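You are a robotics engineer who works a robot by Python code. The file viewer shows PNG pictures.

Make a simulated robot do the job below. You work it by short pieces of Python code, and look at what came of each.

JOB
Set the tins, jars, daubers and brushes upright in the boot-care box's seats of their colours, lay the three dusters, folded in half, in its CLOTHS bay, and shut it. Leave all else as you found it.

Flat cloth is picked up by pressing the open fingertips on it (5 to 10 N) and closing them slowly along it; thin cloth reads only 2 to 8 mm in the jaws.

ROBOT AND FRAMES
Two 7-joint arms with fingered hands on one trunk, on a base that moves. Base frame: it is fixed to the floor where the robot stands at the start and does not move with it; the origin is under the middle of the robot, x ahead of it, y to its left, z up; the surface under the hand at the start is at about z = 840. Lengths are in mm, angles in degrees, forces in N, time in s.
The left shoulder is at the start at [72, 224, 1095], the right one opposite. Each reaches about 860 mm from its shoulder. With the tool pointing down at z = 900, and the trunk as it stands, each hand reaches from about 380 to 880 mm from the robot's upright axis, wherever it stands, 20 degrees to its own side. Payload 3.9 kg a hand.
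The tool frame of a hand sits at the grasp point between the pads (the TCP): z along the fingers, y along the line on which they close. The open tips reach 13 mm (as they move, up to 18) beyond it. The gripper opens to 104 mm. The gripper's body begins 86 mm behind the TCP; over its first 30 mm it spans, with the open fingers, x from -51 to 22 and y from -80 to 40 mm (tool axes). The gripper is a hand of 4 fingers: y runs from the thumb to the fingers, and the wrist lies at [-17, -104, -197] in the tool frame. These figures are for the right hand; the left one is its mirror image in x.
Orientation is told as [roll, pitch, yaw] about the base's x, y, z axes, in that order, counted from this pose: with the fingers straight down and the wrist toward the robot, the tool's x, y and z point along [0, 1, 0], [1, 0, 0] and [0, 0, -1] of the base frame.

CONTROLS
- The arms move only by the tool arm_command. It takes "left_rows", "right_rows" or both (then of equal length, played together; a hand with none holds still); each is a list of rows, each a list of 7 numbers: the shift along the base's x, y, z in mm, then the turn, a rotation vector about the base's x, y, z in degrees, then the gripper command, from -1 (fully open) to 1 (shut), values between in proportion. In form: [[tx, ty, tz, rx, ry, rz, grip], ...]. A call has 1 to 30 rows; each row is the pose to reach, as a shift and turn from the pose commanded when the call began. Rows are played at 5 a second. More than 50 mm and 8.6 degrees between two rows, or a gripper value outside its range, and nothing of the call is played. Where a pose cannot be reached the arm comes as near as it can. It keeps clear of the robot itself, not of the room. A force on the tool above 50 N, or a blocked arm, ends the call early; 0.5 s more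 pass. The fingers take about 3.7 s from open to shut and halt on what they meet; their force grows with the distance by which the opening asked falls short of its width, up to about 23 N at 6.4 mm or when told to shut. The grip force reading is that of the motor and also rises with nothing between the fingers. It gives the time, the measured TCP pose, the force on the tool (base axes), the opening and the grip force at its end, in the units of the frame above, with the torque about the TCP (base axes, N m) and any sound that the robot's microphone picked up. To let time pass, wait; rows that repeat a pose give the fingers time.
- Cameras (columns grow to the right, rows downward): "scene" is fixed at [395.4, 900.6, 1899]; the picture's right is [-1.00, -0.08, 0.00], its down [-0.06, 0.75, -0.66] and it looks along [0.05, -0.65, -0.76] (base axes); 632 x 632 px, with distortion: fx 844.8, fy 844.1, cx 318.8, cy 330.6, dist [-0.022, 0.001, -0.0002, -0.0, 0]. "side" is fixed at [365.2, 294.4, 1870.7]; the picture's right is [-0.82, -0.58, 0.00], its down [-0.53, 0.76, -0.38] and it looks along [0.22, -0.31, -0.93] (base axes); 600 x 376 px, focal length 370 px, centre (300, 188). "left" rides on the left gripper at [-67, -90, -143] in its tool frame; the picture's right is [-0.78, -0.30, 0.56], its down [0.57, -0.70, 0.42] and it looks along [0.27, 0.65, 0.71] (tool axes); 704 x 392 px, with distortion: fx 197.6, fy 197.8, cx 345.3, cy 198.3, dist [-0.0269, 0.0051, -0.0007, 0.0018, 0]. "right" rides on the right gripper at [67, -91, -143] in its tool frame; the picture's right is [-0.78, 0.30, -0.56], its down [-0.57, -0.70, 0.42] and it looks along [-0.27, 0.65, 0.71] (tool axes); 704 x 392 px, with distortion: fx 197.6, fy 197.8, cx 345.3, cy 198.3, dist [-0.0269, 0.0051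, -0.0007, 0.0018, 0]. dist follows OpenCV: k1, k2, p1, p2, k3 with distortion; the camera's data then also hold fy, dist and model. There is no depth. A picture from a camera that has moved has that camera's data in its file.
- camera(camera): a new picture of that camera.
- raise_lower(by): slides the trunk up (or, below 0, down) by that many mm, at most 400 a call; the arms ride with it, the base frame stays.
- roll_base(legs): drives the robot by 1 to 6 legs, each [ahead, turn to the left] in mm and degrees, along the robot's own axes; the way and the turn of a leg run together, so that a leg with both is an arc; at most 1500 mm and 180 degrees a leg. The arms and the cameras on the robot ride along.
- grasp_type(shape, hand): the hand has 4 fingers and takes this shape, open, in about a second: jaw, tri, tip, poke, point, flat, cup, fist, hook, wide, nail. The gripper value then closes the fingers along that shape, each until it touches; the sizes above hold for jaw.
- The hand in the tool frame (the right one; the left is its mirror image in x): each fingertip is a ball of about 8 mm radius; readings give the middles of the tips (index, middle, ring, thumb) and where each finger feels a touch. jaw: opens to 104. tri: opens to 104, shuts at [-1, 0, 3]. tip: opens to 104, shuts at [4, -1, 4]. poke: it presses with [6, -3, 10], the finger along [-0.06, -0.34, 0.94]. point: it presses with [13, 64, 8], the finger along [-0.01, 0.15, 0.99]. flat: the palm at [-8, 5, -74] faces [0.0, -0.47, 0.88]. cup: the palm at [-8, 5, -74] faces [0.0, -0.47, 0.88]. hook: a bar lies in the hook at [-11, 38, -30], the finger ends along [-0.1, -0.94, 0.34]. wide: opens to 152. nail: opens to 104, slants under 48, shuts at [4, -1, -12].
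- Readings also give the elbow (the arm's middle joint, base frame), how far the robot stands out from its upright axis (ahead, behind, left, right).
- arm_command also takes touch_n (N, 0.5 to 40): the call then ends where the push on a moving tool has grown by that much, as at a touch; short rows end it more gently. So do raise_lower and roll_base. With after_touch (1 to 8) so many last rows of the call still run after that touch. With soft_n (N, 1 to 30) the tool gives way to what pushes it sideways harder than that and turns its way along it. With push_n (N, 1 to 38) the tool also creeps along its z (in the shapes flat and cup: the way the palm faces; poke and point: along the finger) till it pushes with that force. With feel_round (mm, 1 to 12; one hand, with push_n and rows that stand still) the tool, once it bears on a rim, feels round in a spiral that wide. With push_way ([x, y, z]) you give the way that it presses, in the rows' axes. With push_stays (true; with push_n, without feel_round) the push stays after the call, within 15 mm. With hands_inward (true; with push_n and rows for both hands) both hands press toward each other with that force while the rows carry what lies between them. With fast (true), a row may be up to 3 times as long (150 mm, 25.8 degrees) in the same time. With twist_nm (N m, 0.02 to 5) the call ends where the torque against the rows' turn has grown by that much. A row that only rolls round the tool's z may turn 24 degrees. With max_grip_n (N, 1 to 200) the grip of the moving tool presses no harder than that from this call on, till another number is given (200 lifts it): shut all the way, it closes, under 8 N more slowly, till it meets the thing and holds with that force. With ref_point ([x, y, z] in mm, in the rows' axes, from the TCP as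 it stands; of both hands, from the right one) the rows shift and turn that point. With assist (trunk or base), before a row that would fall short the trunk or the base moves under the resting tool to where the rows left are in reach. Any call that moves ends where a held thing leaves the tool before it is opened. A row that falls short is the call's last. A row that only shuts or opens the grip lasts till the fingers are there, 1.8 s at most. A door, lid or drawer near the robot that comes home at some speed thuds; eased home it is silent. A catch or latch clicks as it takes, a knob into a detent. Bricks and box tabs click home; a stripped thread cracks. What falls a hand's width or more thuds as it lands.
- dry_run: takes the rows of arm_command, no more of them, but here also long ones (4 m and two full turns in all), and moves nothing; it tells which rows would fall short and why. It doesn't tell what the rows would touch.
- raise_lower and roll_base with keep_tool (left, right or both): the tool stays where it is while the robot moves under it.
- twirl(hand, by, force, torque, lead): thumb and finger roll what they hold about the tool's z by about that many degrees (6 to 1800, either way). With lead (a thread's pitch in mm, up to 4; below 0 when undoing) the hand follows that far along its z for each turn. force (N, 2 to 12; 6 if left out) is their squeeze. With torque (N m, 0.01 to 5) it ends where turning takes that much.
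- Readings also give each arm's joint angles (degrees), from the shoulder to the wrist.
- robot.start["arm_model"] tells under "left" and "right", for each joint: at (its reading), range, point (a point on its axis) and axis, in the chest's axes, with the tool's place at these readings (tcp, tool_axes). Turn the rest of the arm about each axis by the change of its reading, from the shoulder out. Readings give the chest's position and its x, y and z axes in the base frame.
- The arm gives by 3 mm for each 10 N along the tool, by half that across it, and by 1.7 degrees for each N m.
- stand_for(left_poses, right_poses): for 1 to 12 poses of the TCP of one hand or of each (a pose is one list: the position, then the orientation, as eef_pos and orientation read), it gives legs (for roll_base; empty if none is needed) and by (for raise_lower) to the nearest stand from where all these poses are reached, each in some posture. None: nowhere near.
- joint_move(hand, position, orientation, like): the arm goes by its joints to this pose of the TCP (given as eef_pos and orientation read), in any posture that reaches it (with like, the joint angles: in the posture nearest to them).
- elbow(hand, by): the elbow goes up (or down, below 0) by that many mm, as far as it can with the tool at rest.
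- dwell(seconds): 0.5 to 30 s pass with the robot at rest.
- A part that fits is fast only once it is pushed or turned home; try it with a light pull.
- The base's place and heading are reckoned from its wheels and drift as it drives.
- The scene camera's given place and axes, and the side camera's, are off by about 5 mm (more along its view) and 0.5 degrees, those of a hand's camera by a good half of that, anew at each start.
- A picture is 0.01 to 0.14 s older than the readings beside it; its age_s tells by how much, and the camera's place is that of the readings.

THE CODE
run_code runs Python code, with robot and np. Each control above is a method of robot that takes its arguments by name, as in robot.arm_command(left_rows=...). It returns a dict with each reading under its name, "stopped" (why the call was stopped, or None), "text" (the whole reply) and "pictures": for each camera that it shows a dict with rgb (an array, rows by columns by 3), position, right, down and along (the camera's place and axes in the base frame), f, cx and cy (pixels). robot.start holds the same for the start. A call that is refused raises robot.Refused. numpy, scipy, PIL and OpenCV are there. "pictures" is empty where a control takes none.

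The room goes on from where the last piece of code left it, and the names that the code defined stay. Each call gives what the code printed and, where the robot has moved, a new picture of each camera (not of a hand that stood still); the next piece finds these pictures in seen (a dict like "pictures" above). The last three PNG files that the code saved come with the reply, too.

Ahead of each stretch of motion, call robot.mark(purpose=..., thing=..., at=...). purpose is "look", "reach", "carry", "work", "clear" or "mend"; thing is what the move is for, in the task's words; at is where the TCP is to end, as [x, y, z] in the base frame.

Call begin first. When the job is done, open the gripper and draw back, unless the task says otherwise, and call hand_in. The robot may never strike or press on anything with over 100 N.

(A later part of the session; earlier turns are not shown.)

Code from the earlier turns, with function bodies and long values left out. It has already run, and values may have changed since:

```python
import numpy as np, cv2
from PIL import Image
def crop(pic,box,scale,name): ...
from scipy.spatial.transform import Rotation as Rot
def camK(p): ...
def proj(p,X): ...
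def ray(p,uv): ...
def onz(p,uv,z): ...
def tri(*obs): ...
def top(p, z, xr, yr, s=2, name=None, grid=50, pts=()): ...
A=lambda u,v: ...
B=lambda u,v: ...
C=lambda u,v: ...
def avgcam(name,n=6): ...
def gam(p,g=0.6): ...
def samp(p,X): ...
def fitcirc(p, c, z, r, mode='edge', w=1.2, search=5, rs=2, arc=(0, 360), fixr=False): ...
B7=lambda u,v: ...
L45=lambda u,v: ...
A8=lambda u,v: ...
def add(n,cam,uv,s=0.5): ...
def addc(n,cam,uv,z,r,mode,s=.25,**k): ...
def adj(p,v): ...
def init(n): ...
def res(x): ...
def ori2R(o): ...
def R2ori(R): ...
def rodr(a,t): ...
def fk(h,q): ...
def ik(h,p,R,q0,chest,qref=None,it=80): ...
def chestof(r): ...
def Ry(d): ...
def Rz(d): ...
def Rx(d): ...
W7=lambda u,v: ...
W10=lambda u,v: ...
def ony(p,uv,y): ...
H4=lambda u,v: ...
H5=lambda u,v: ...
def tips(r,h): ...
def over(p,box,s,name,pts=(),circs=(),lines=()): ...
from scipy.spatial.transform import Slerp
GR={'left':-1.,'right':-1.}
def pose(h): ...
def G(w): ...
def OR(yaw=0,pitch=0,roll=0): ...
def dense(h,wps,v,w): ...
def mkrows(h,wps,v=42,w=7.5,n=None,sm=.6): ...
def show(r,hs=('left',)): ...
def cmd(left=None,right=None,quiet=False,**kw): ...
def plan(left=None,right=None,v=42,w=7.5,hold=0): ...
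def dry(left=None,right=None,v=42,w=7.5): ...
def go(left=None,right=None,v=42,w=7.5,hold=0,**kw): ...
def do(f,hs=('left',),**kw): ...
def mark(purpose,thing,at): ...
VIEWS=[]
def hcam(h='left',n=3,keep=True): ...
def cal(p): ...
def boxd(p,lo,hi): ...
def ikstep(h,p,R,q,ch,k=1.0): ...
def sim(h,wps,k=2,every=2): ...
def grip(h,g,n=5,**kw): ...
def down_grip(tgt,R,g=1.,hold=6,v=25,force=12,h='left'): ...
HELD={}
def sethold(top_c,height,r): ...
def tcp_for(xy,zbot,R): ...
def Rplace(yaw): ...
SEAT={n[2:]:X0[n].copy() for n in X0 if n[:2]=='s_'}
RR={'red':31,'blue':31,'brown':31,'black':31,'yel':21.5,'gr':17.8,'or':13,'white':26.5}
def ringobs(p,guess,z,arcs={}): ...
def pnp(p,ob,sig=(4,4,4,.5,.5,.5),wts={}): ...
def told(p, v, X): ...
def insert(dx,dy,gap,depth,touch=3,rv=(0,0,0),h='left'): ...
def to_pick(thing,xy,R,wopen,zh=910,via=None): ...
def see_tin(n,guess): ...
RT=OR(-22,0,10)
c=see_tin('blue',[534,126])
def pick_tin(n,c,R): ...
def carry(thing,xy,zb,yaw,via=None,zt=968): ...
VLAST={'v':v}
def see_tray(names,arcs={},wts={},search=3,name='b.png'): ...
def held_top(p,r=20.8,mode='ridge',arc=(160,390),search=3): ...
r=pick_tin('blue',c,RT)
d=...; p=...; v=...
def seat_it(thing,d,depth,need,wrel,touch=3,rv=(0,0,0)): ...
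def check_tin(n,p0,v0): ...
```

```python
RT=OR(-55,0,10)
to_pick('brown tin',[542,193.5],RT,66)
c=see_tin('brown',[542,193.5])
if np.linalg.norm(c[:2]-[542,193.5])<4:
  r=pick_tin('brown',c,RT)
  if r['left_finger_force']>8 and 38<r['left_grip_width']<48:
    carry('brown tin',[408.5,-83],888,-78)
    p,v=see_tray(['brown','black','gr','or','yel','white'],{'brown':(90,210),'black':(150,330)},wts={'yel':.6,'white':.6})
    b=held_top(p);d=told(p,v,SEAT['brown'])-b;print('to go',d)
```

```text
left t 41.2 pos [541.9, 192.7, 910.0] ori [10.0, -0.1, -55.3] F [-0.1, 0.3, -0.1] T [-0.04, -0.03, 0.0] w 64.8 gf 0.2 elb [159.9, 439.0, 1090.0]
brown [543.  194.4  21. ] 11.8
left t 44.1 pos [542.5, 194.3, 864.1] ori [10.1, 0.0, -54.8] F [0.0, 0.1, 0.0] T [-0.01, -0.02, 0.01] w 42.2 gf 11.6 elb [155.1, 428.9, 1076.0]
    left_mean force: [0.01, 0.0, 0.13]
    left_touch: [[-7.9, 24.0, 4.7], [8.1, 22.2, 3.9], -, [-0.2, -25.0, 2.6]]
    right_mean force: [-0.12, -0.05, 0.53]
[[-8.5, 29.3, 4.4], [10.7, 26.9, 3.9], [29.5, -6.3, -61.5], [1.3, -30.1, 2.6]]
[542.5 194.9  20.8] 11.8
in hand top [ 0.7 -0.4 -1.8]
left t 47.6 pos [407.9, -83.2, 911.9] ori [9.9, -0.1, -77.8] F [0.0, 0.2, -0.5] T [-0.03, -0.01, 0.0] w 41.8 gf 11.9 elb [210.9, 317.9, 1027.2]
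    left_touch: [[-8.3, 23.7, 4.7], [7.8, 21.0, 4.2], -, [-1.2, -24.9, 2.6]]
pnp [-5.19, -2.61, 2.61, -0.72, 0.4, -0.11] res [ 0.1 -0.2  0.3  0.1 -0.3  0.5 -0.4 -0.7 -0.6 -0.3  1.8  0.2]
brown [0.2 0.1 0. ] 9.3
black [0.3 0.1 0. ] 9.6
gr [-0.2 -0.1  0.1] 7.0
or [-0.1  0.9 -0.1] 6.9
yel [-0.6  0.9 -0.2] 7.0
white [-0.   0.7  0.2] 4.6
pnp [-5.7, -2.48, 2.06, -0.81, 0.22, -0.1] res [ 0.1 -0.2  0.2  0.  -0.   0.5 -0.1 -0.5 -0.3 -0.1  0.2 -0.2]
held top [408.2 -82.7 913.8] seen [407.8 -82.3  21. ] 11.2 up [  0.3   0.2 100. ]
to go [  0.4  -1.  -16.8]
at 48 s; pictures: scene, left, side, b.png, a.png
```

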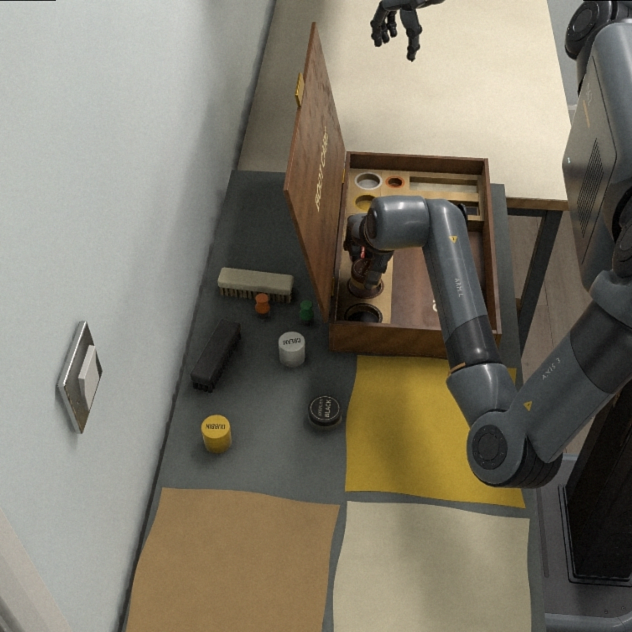

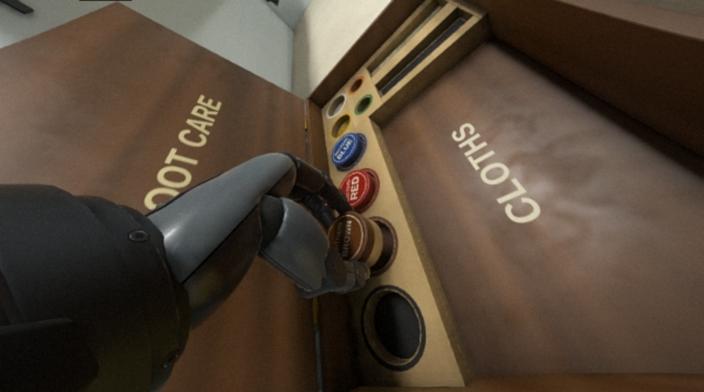

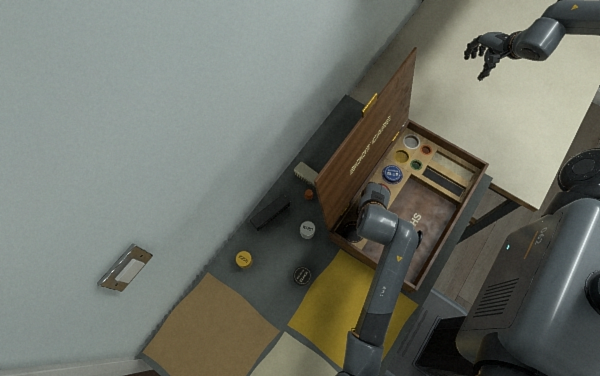

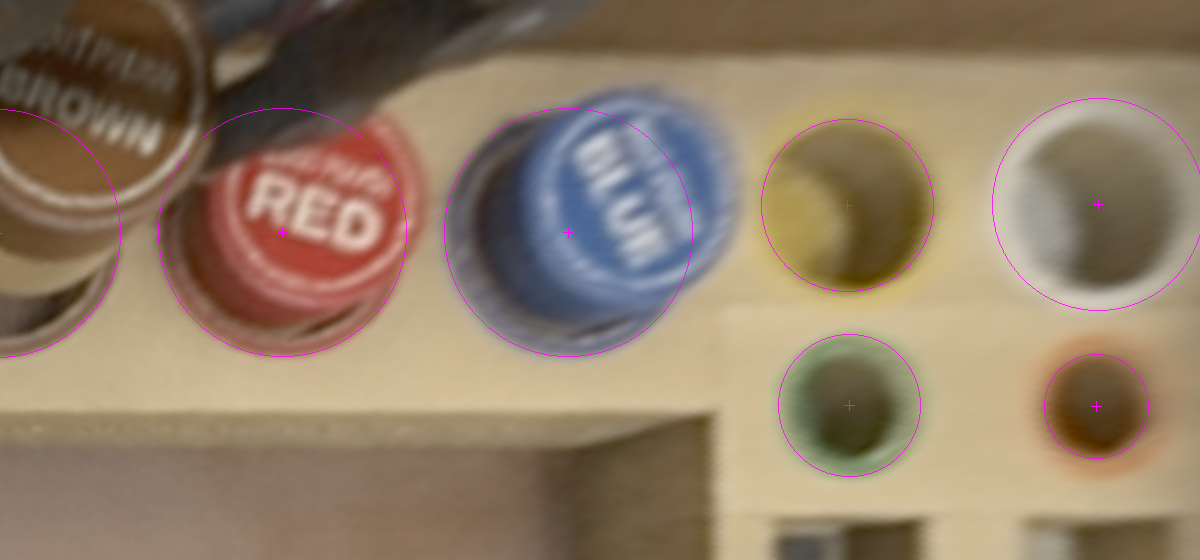

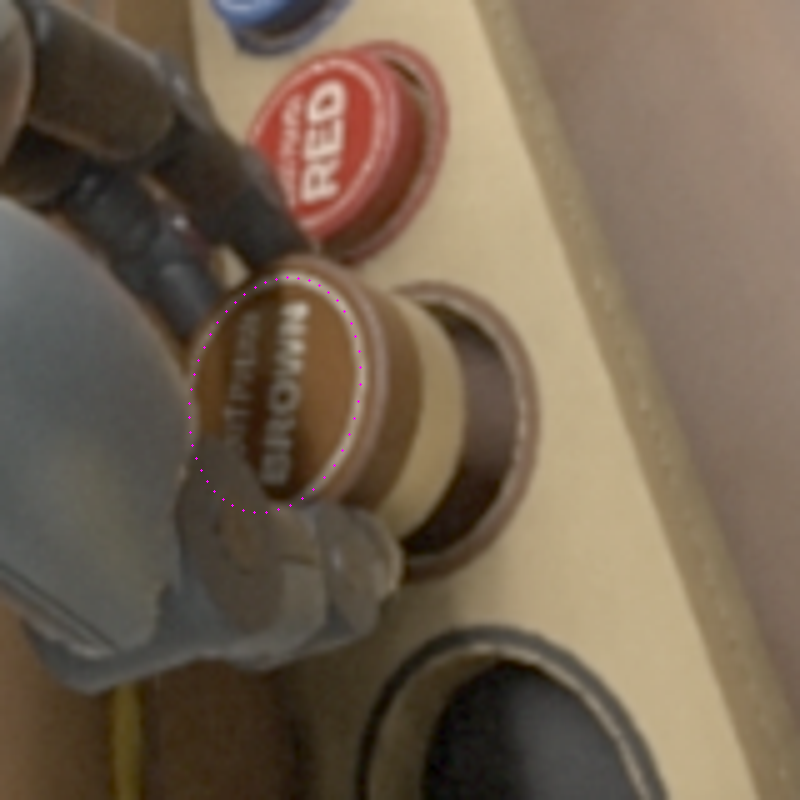

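```python
if seat_it('brown tin',d,6.5,3.5,52) and check_tin('brown',p,v):
    Image.open('a.png').save('c.png')
    print('black seat told',told(p,v,SEAT['black']))
    RT=OR(-50,0,14)
    t0,Rn=pose('left')
    mark('reach','black tin',[453.5,166.5,910])
    go([(t0+[-4,3,45],None,None,30),([395,0,968],OR(-70,0,11),G(66)),([440,150,958],RT),([453.5,166.5,910],RT,None,28)])
    c=see_tin('black',[453.5,166.5])
```

```text
left t 49.7 pos [408.3, -84.6, 888.7] ori [10.0, -0.2, -77.8] F [0.0, -0.3, -0.5] T [0.04, -0.02, 0.01] w 41.8 gf 12.2 elb [205.0, 317.1, 1022.9]
    left_touch: [[-7.7, 24.4, 4.8], [8.5, 22.3, 3.9], -, [-1.2, -24.3, 3.0]]
moved [  0.4  -1.4 -23.2] into seat 6.4
left t 51.1 pos [408.6, -84.7, 889.9] ori [10.0, -0.2, -77.8] F [-0.1, 0.1, 0.1] T [-0.03, -0.02, 0.0] w 51.7 gf 0.1 elb [205.0, 317.1, 1022.9]
seated? [ 0.7 -0.9 -0.1] 11.3
black seat told [408. -12. 872.]
left t 53.9 pos [453.3, 167.2, 910.1] ori [13.8, 0.3, -50.2] F [-0.1, 0.4, 0.0] T [-0.06, -0.03, -0.01] w 65.8 gf 0.1 elb [84.9, 435.9, 1066.9]
black [453.2 167.   20.8] 12.4
at 54 s; pictures: scene, left, side, c.png, a.png
```

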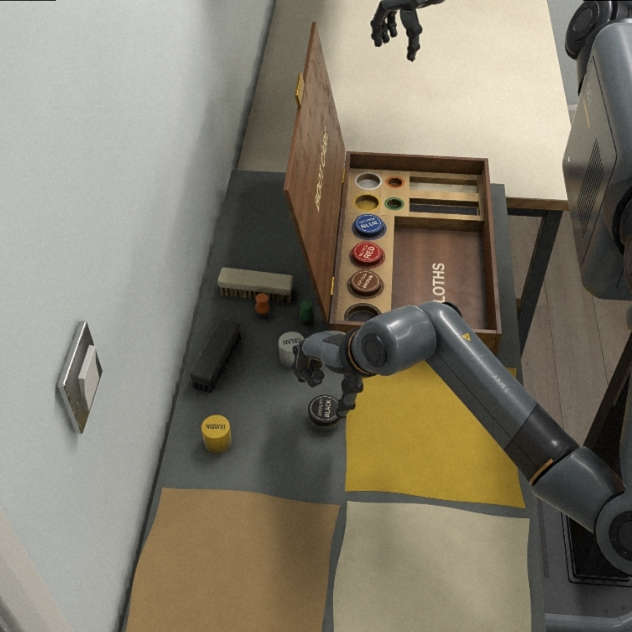

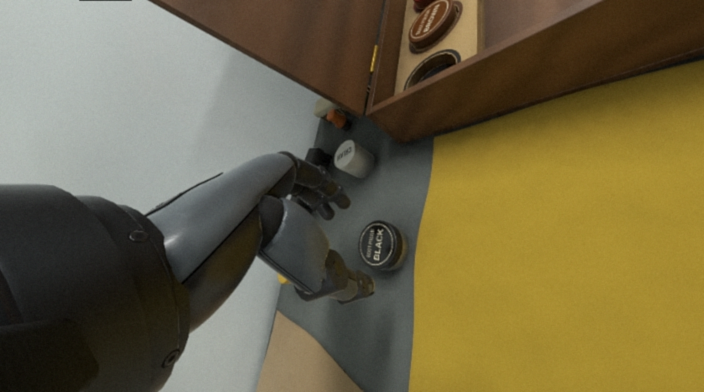

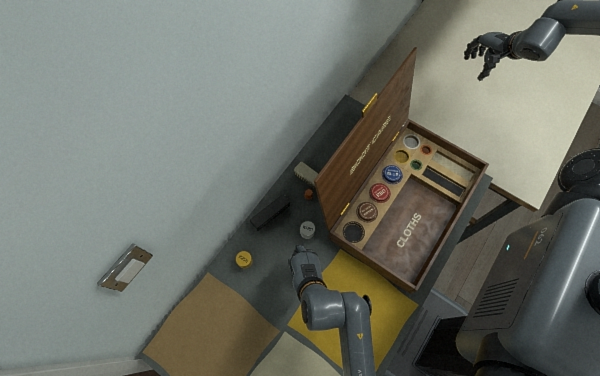

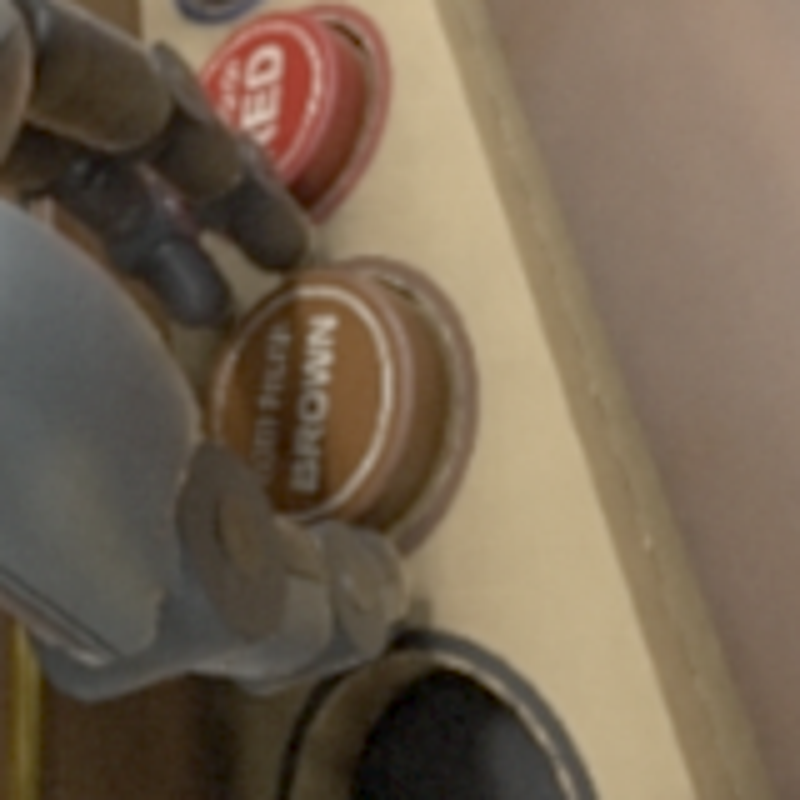

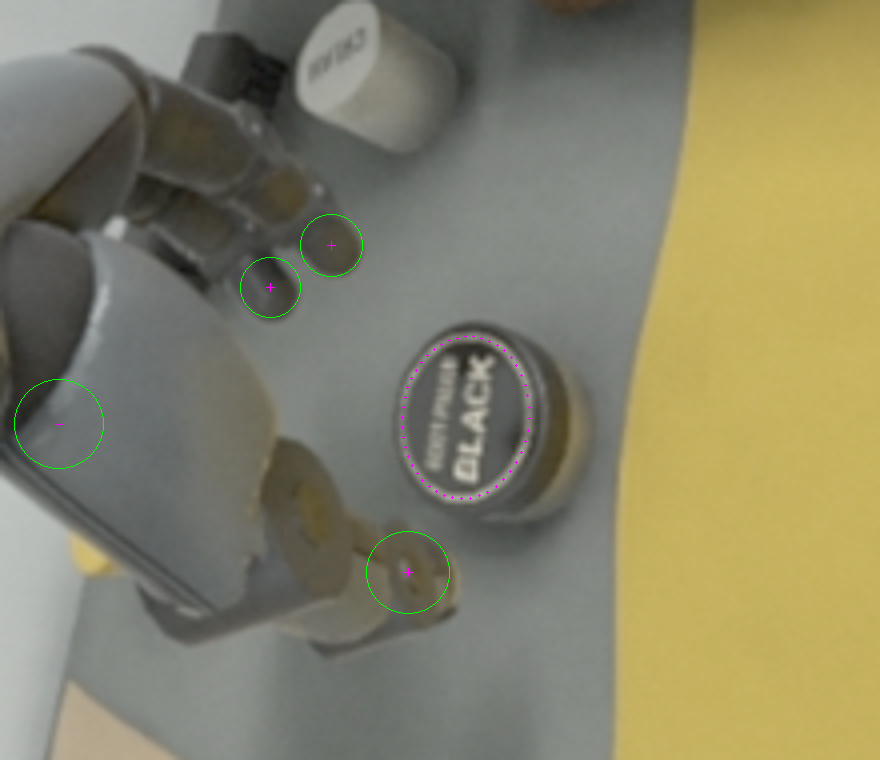

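```python
r=pick_tin('black',c,RT)
if r['left_finger_force']>8 and 38<r['left_grip_width']<48:
    Rp=Rplace(-50);t0=pose('left')[0];tg=tcp_for([407.5,-12.5],903,Rp)
    wl=[(t0+[0,0,60],None,None,30),([425,110,965],Rp),([400,10,965],Rp),(tg,Rp,None,25)]
    dry(wl);mark('carry','black tin',tg);go(wl)
    p,v=see_tray(['black','gr','or','yel'],{'black':(110,240)},wts={'yel':.6,'black':.4})
    b=held_top(p);d=told(p,v,SEAT['black'])-b;print('to go',d)
    top(gam(adj(p,v)),873.6,(320,460),(-200,60),4,'b.png',grid=0,pts=[(*SEAT[n][:2],RR[n]) for n in RR])
    for n in('brown','red','blue'):print(n,fitcirc(adj(p,v),SEAT[n],886.5,20.8,'ridge',w=1,search=3)[0]-[*SEAT[n][:2],20.8])
```

```text
left t 56.9 pos [451.9, 166.3, 864.1] ori [14.2, 0.1, -50.2] F [0.4, 0.3, 0.1] T [-0.05, 0.04, -0.03] w 40.6 gf 11.9 elb [73.2, 425.0, 1055.9]
    left_mean force: [-0.01, 0.02, 0.06]
    left_touch: [[-8.7, 23.1, 4.6], [8.4, 21.9, 4.4], -, [0.9, -25.9, 4.1]]
    right_mean force: [-0.17, -0.28, 0.21]
[[-9.2, 28.6, 3.7], [11.0, 27.4, 3.7], [30.1, -7.3, -61.3], [0.5, -31.5, 3.8]]
[451.9 168.6  20.3] 11.3
in hand top [ 1.9 -1.8 -1.5]
11 rows: every row is in reach
left fingertips at the last pose, as now bent (base frame): [[420.0, -41.0, 921.0], [434.0, -28.0, 926.0], [414.0, 0.0, 993.0], [389.0, 11.0, 924.0]]
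left t 59.5 pos [407.7, -15.2, 927.4] ori [13.8, 0.0, -50.0] F [0.2, 0.3, -0.1] T [-0.04, 0.05, -0.02] w 41.3 gf 11.8 elb [156.9, 333.1, 1010.0]
    left_touch: [[-7.3, 23.5, 3.9], [8.8, 22.5, 3.9], -, [-0.1, -25.3, 4.0]]
pnp [2.23, 5.24, -4.61, -2.2, 0.36, -1.75] res [ 1.6 -0.3 -6.4  2.6  6.6 -3.1 -2.8  1.6]
black [2.2 0.3 0. ] 10.4
gr [-2.4  0.9  0.4] 8.0
or [ 2.9 -0.8 -0.9] 3.5
yel [-2.7  0.4  0. ] 7.5
pnp [2.35, 5.96, -6.21, -2.51, 0.42, -1.76] res [ 1.8 -0.3 -6.8  3.   7.  -3.4 -3.   1.6]
held top [407.7 -12.8 929.3] seen [408.4 -12.8  20.6] 11.9 up [  0.4   0.6 100. ]
to go [ -7.5   1.3 -22.9]
brown [-1.8  3.8 -0.8]
red [-2.1  3.2  2.2]
blue [-1.5  4.3 -0.2]
at 60 s; pictures: scene, left, side, a.png, b.png
```

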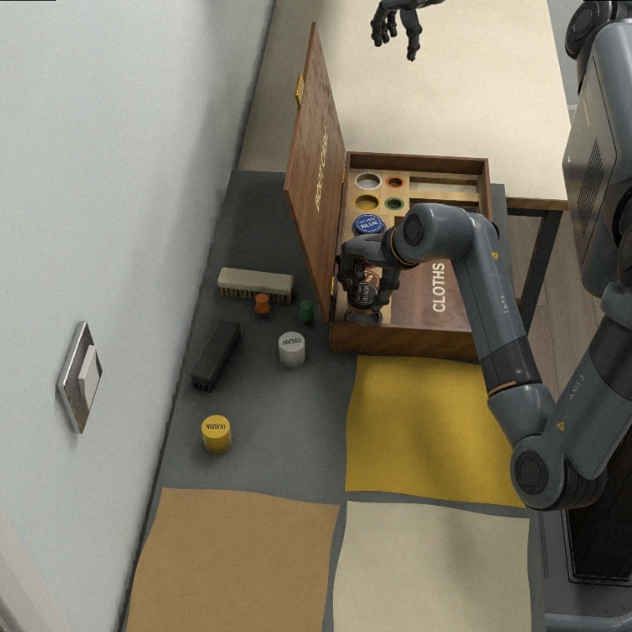

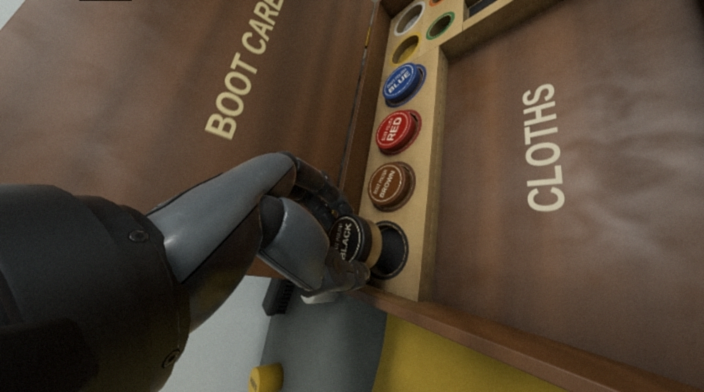

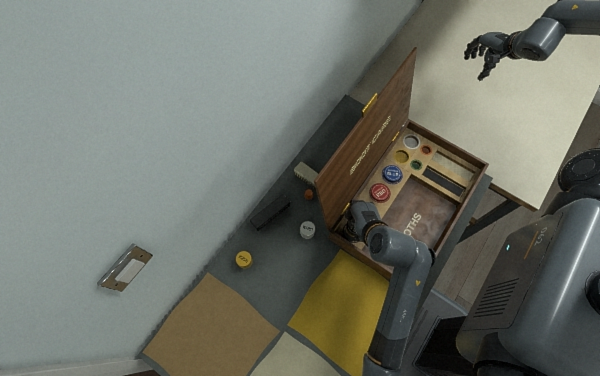

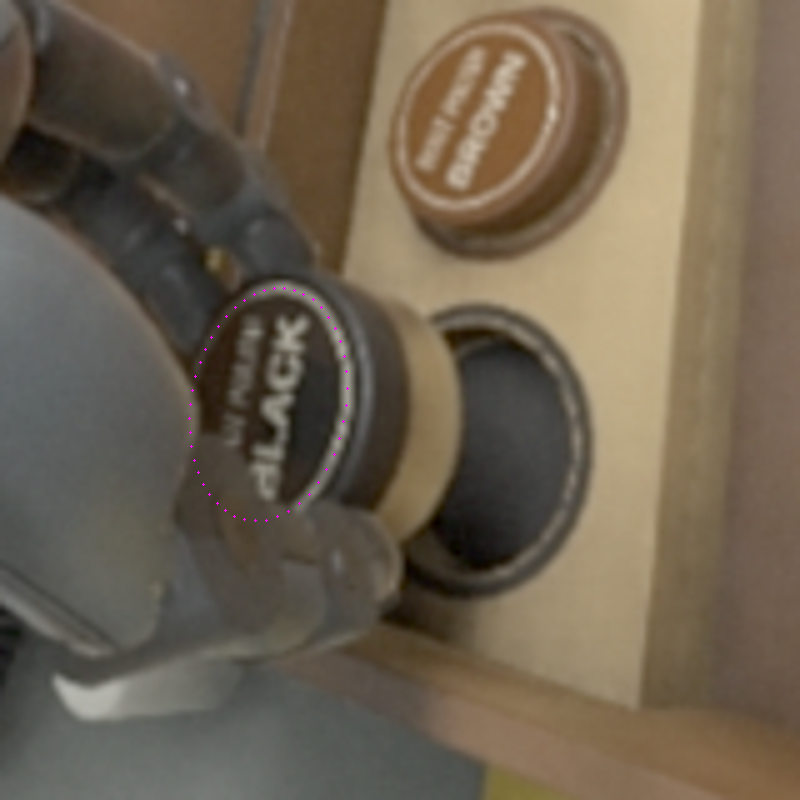

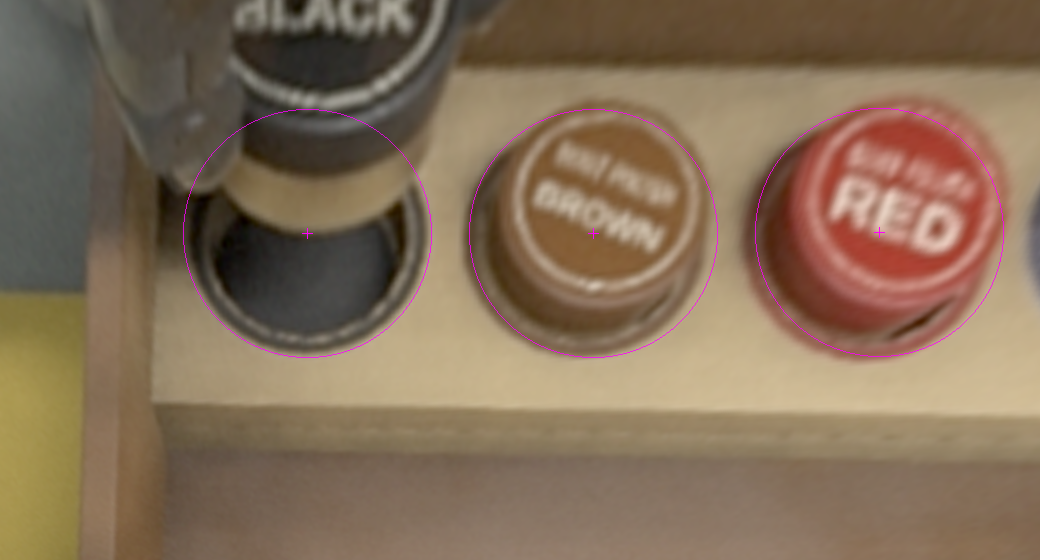

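```python
VLAST['v']=np.array([-5.7,-2.5,2.06,-0.81,0.22,-0.1])
p,v=see_tray(['black','brown','red','blue','gr','yel'],{'black':(90,260),'brown':(100,230),'red':(100,230),'blue':(100,220)},wts={'yel':.6,'black':.3,'brown':.4,'red':.5})
top(gam(adj(p,v)),873.6,(320,460),(-330,60),3.5,'b.png',grid=0,pts=[(*SEAT[n][:2],RR[n]) for n in RR])
for n in('brown','red','blue'):print(n,fitcirc(adj(p,v),SEAT[n],886.5,20.8,'ridge',w=1,search=3)[0]-[*SEAT[n][:2],20.8])
b=held_top(p);print('seat',told(p,v,SEAT['black']),'bottom',b)
def fitbottom(p,b,r,arc):
    c,px,f=fitcirc(p,b,b[2],r,'edge',w=.7,search=2,rs=0,arc=arc,fixr=True);return c,round(f,1)
for rr in (23,23.5,24,24.5):print(rr,fitbottom(p,b,rr,(130,230)))
over(gam(p),(310,190,420,290),9,'a.png',[],[(b,24),(b+[0,0,26],20.8),(b+[0,0,26],24.5),(b+[0,0,16],24.5)])
pb=[q for q in VIEWS if abs(q['tcp'][1]+83.2)<.5][0];pb=cal(pb);bb=np.array([407.8,-82.3,887.8])
over(gam(pb),(310,190,420,290),9,'c.png',[],[(bb,24),(bb+[0,0,26],20.8),(bb+[0,0,26],24.5),(bb+[0,0,16],24.5)])
print('brown',fitbottom(pb,bb,24,(110,200)))
```

```text
pnp [-4.46, -2.76, 2.11, -0.81, 0.16, -0.06] res [ 0.1 -0.1  0.1  0.1 -0.1  0.3  0.1 -0.2 -0.  -0.1 -0.3 -0.3]
black [-0. -0.  0.] 10.2
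brown [ 0.1 -0.1  0. ] 9.7
red [-0.1 -0.2  0. ] 8.9
blue [0.1 0.1 0. ] 8.8
gr [ 0.1 -0.1  0.3] 8.2
yel [-0.3  0.5 -0.1] 7.7
pnp [-4.47, -2.71, 2.24, -0.79, 0.16, -0.07] res [ 0.1 -0.1  0.2  0.1 -0.2  0.3  0.1 -0.1  0.  -0.1 -0.3 -0.3]
brown [-0.4  0.5 -0.1]
red [ 0.2  2.4 -0.1]
blue [ 0.7  1.1 -0.2]
held top [407.7 -12.8 929.3] seen [408.4 -12.8  20.6] 12.1 up [  0.4   0.6 100. ]
seat [406.6 -11.7 871.7] bottom [408.3 -12.9 903.3]
23 (array([406.8, -12.6,  23. ]), np.float64(8.2))
23.5 (array([407.3, -12.5,  23.5]), np.float64(8.3))
24 (array([407.9, -12.5,  24. ]), np.float64(8.3))
24.5 (array([408.4, -12.5,  24.5]), np.float64(8.3))
brown (array([407.5, -81.7,  24. ]), np.float64(7.8))
at 60 s; pictures: b.png, a.png, c.png
```

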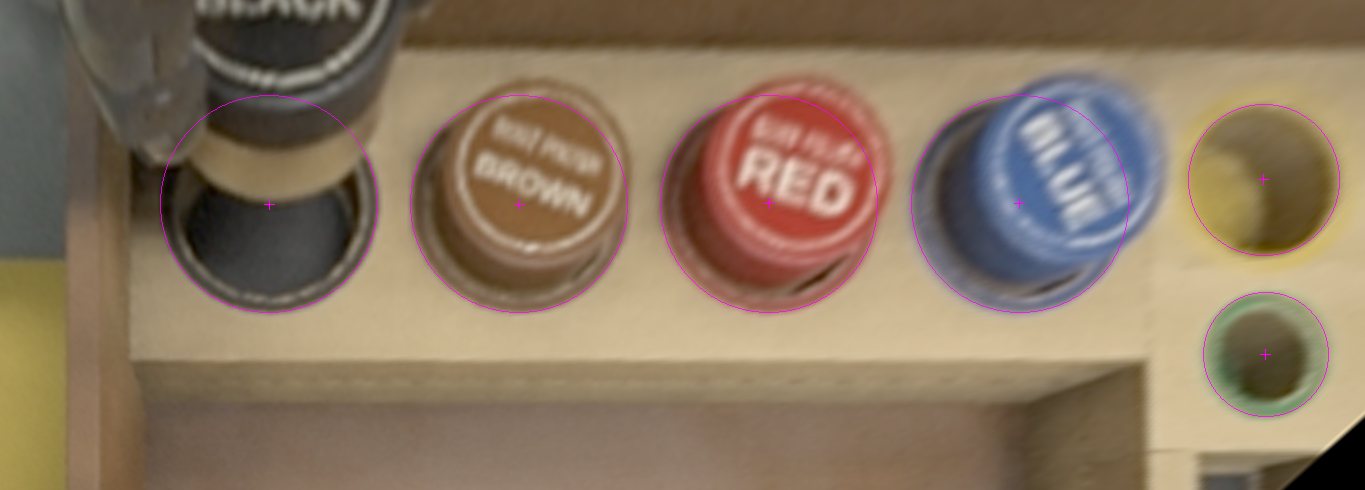

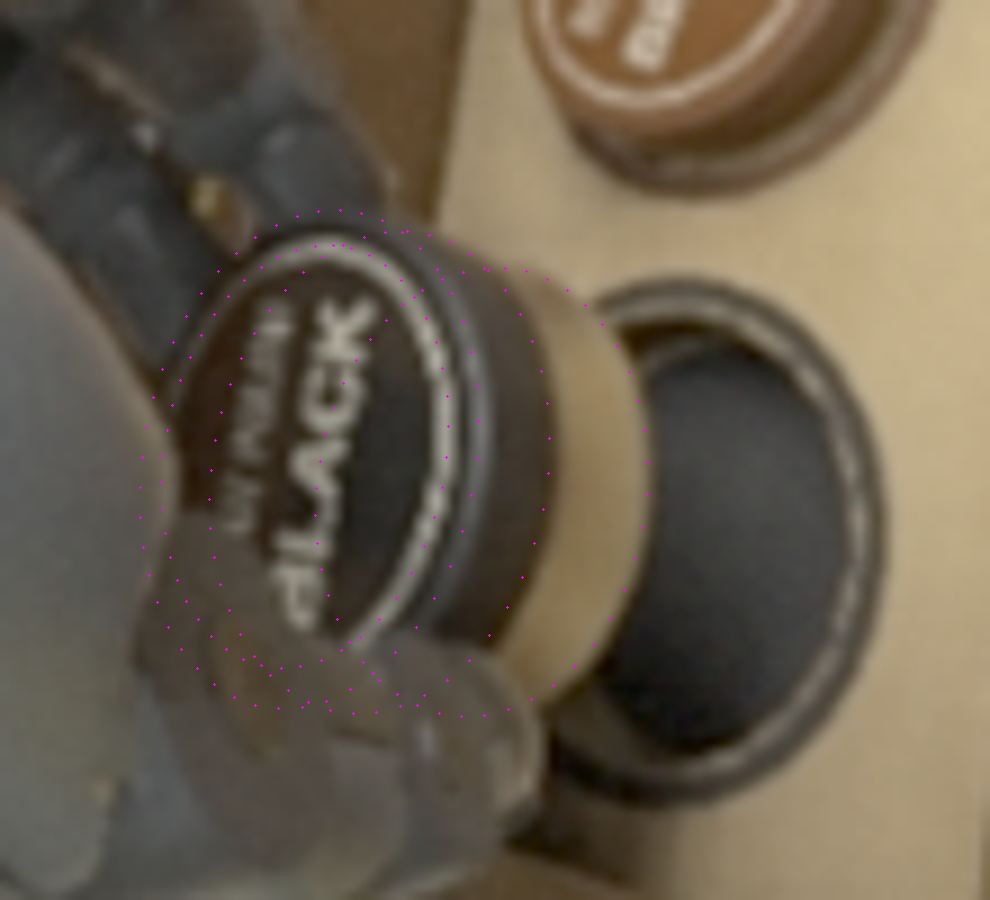

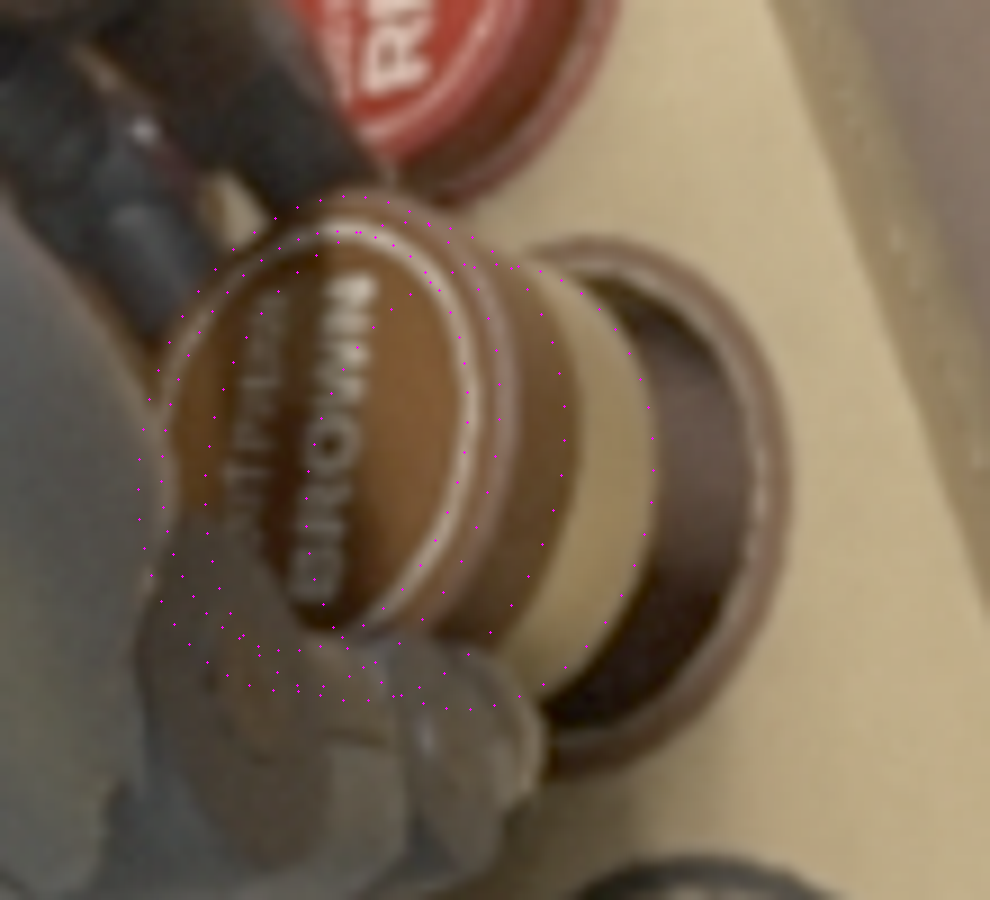

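```python
d=told(p,v,SEAT['black'])-b
def insert(dx,dy,gap,depth,touch=3,rv=(0,0,0),h='left'):
    g=GR[h];rv=np.array(rv,float);a=gap-4
    n=max(3,int(np.ceil(a/5)));rows=[]
    for i in range(1,n+1):
        f=min(1,i/2);rows.append([dx*f,dy*f,-a*i/n,*(rv*f),g])
    z=a
    while z<gap+depth-.01:
        z=min(z+2.5,gap+depth);rows.append([dx,dy,-z,*rv,g])
    t0=pose(h)[0];r=cmd(**{h:rows},touch_n=touch);d=pose(h)[0]-t0;print('moved',d,'into seat',round(-d[2]-gap,1));return r
if seat_it('black tin',d,6,3.5,50):print(check_tin('black',p,v))
```

```text
left t 61.9 pos [406.7, -14.0, 889.0] ori [14.2, -0.2, -50.0] F [-0.2, -0.2, -0.3] T [0.02, -0.02, 0.02] w 41.3 gf 12.0 elb [142.0, 339.1, 1008.1]
    left_touch: [[-8.1, 23.7, 4.1], [8.9, 22.1, 4.2], -, [0.0, -24.9, 4.3]]
moved [ -1.    1.2 -38.4] into seat 6.8
left t 63.4 pos [406.3, -13.1, 890.6] ori [14.2, -0.2, -50.0] F [-0.7, 0.1, -0.2] T [-0.01, -0.05, 0.0] w 49.9 gf 0.2 elb [142.0, 339.1, 1008.1]
    left_touch: [-, [17.9, 52.5, -10.8], -, -]
seated? [ 2.5  0.4 -0.1] 12.2
True
at 63 s; pictures: scene, left, side, a.png
```

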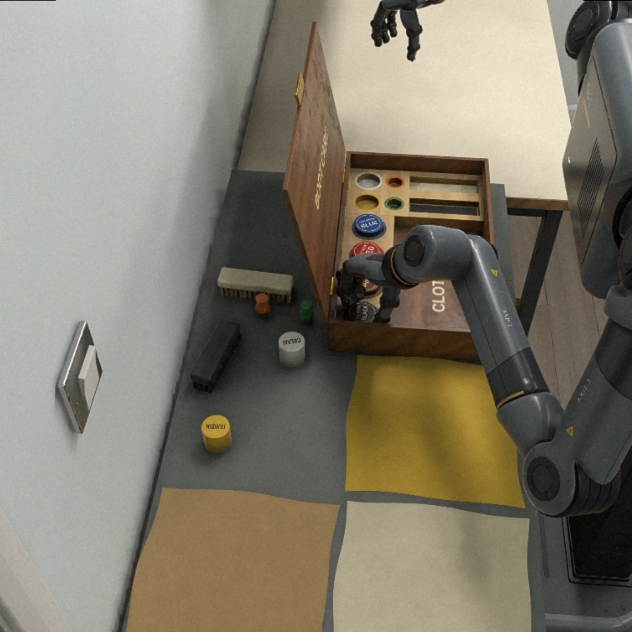

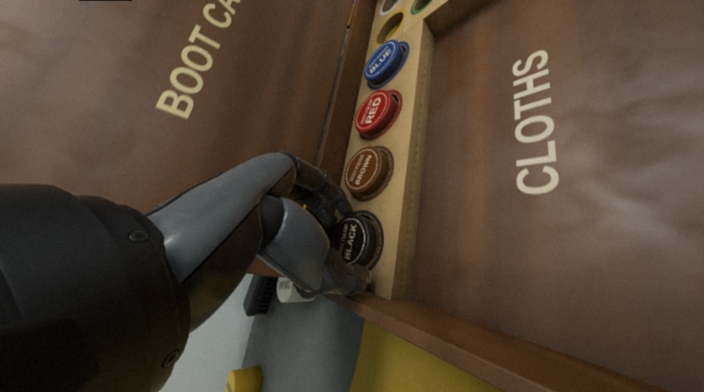

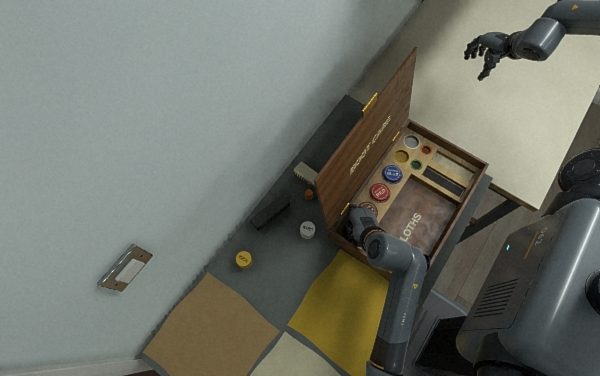

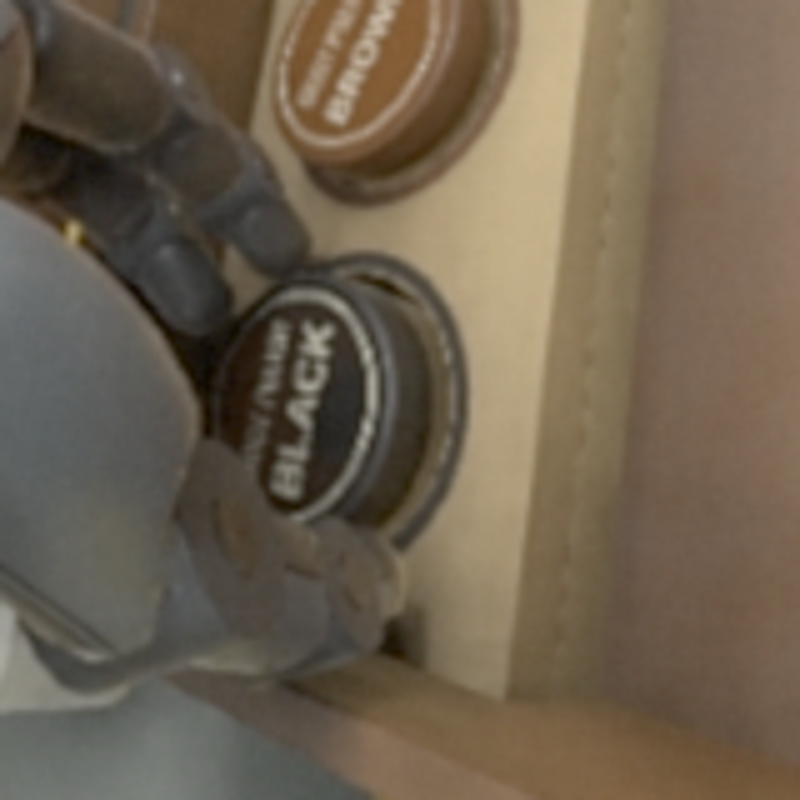

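```python
RT=OR(-60,0,8)
t0,Rn=pose('left')
mark('reach','yellow jar',[607,224,925])
go([(t0+[-3,0,48],None,None,25),([420,70,968],None,G(60)),([585,205,965],RT),([607,224,925],RT,None,28)])
def see_jar(guess,r=20.4,z=882,search=4):
    p=hcam();c,px,f=fitcirc(p,guess,z,r,'edge',w=.9,search=search,rs=0);print(c,round(f,1))
    over(gam(p),(290,160,450,320),5,'a.png',p['tips'],[([*c[:2],z],c[2]),([*c[:2],840],c[2])]);return c
c=see_jar([607,224])
```

```text
left t 66.5 pos [606.9, 223.6, 925.0] ori [7.8, 0.1, -59.9] F [-0.2, 0.1, 0.2] T [-0.01, -0.03, 0.01] w 58.8 gf 0.1 elb [211.2, 413.0, 1090.0]
[607.5 222.6  20.8] 7.9
at 66 s; pictures: scene, left, side, a.png
```

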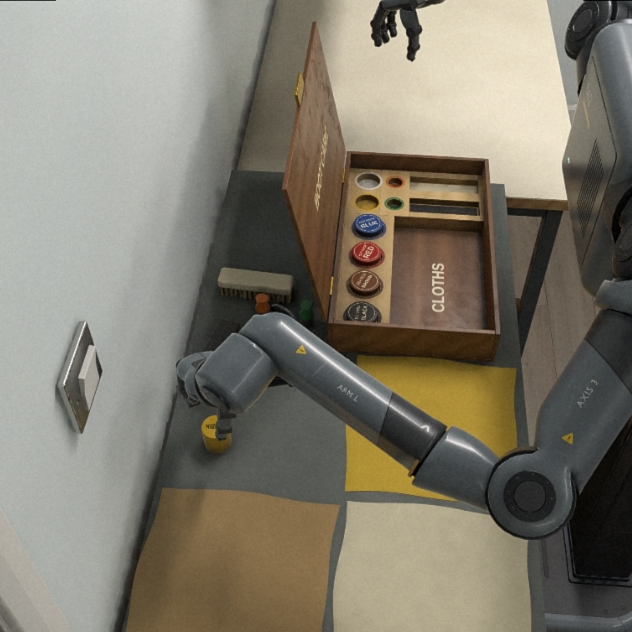

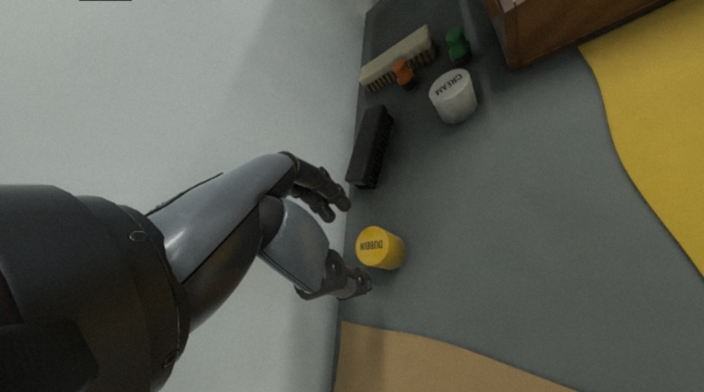

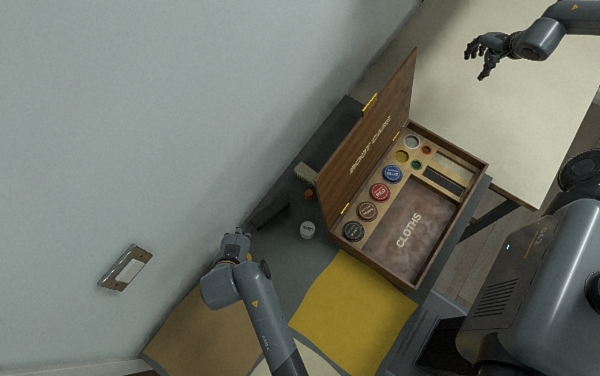

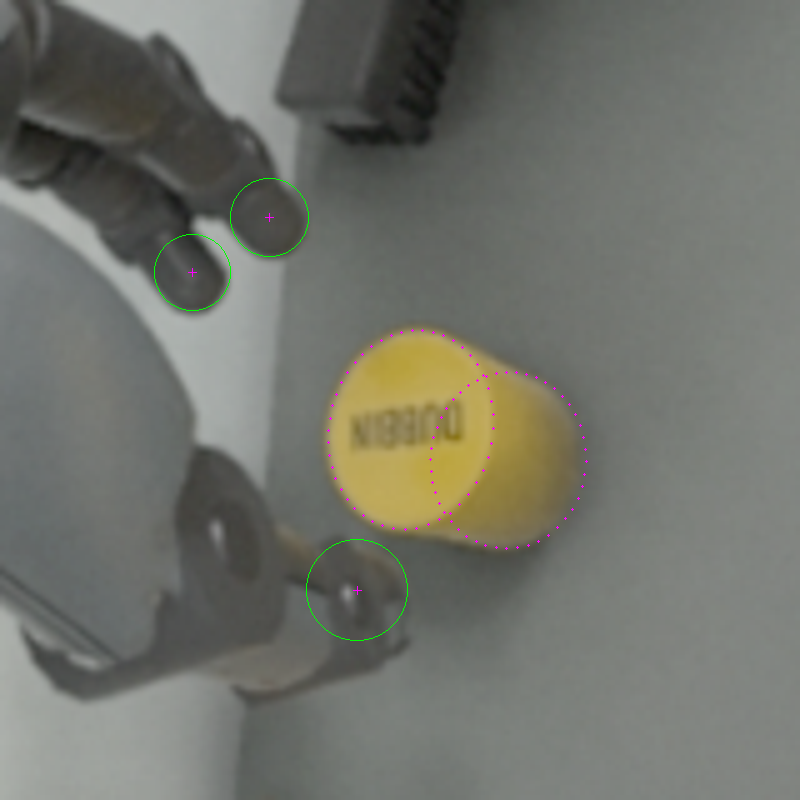

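```python
def pick_jar(n,c,R,zt=874,off=(0,0,3.7),force=10):
    tg=np.array([c[0],c[1],zt])-R@np.array(off);mark('reach',n,tg)
    r=down_grip(tg,R,hold=2,force=force)
    p=hcam();yaw=R2ori(R)[2]
    c2,px,f=fitcirc(p,c,882,20.5,'edge',w=.9,search=3,rs=0,arc=(190+yaw,390+yaw),fixr=True);print(c2,round(f,1))
    over(gam(p),(310,190,420,290),8,'c.png',p['tips'],[([*c2[:2],882],20.5),([*c2[:2],840],20.5)])
    sethold([*c2[:2],882],42,20.5);return r
r=pick_jar('yellow jar',c,RT)
if r['left_finger_force']>7 and 30<r['left_grip_width']<42:
    carry('yellow jar',[416,-295.5],886,-80,zt=975)
    p,v=see_tray(['gr','or','white','yel'],{'yel':(100,220),'white':(150,300)},wts={'yel':1.5,'white':.5})
    b=held_top(p,20.5,'edge',(190,390));d=told(p,v,SEAT['yel'])-b;print('to go',d)
    print('bottom',b,fitbottom(p,b,20.5,(110,220)))
    over(gam(p),(310,190,420,290),8,'a.png',[],[(b,20.5),(b+[0,0,42],20.5),(told(p,v,SEAT['yel']),21.5)])
```

```text
left t 69.5 pos [607.1, 222.3, 877.2] ori [8.2, 0.0, -59.9] F [0.0, 0.1, 0.0] T [-0.01, 0.0, -0.01] w 33.4 gf 8.4 elb [206.1, 403.0, 1077.1]
    left_mean force: [-0.02, 0.12, 0.02]
    left_touch: [[-7.0, 18.9, 3.1], [8.0, 16.7, 4.3], -, [-0.2, -20.7, 3.0]]
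    right_mean force: [-0.09, -0.08, 0.32]
[[-9.7, 24.3, 4.2], [10.9, 21.1, 3.6], [30.0, -6.9, -61.1], [1.4, -26.2, 2.7]]
[607.5 222.9  20.5] 7.4
in hand top [ 1.3 -0.4 -4.7]
left t 74.5 pos [415.4, -296.4, 923.9] ori [8.1, 0.1, -80.2] F [-0.1, 0.1, -0.5] T [-0.02, -0.02, -0.01] w 31.4 gf 10.6 elb [315.1, 148.0, 1109.8]
    left_touch: [[-7.0, 18.8, 4.2], [7.6, 17.8, 3.8], -, [-0.2, -22.0, 3.4]]
pnp [-6.48, -2.49, -1.48, -0.65, -0.1, -0.94] res [ 1.1  0.5 -1.5  2.   0.6 -5.3  0.2  1. ]
gr [ 0.3 -0.3  0.2] 10.0
or [-0.7 -0.3  0.3] 8.8
white [-0.4 -1.4  0. ] 6.9
yel [ 0.2 -1.8  0. ] 9.6
pnp [-6.6, -3.89, 0.2, -0.27, 0.36, -0.06] res [ 0.2 -0.1 -0.3  0.   0.2 -0.1  0.1  0.3]
held top [ 416.  -295.9  928.7] seen [ 414.6 -296.    20. ] 8.2 up [  0.2  -0.1 100. ]
to go [  1.9  -0.3 -13. ]
bottom [ 414.6 -295.9  886.7] (array([ 416.6, -295.7,   20.5]), np.float64(8.5))
at 75 s; pictures: scene, left, side, c.png, b.png, a.png
```

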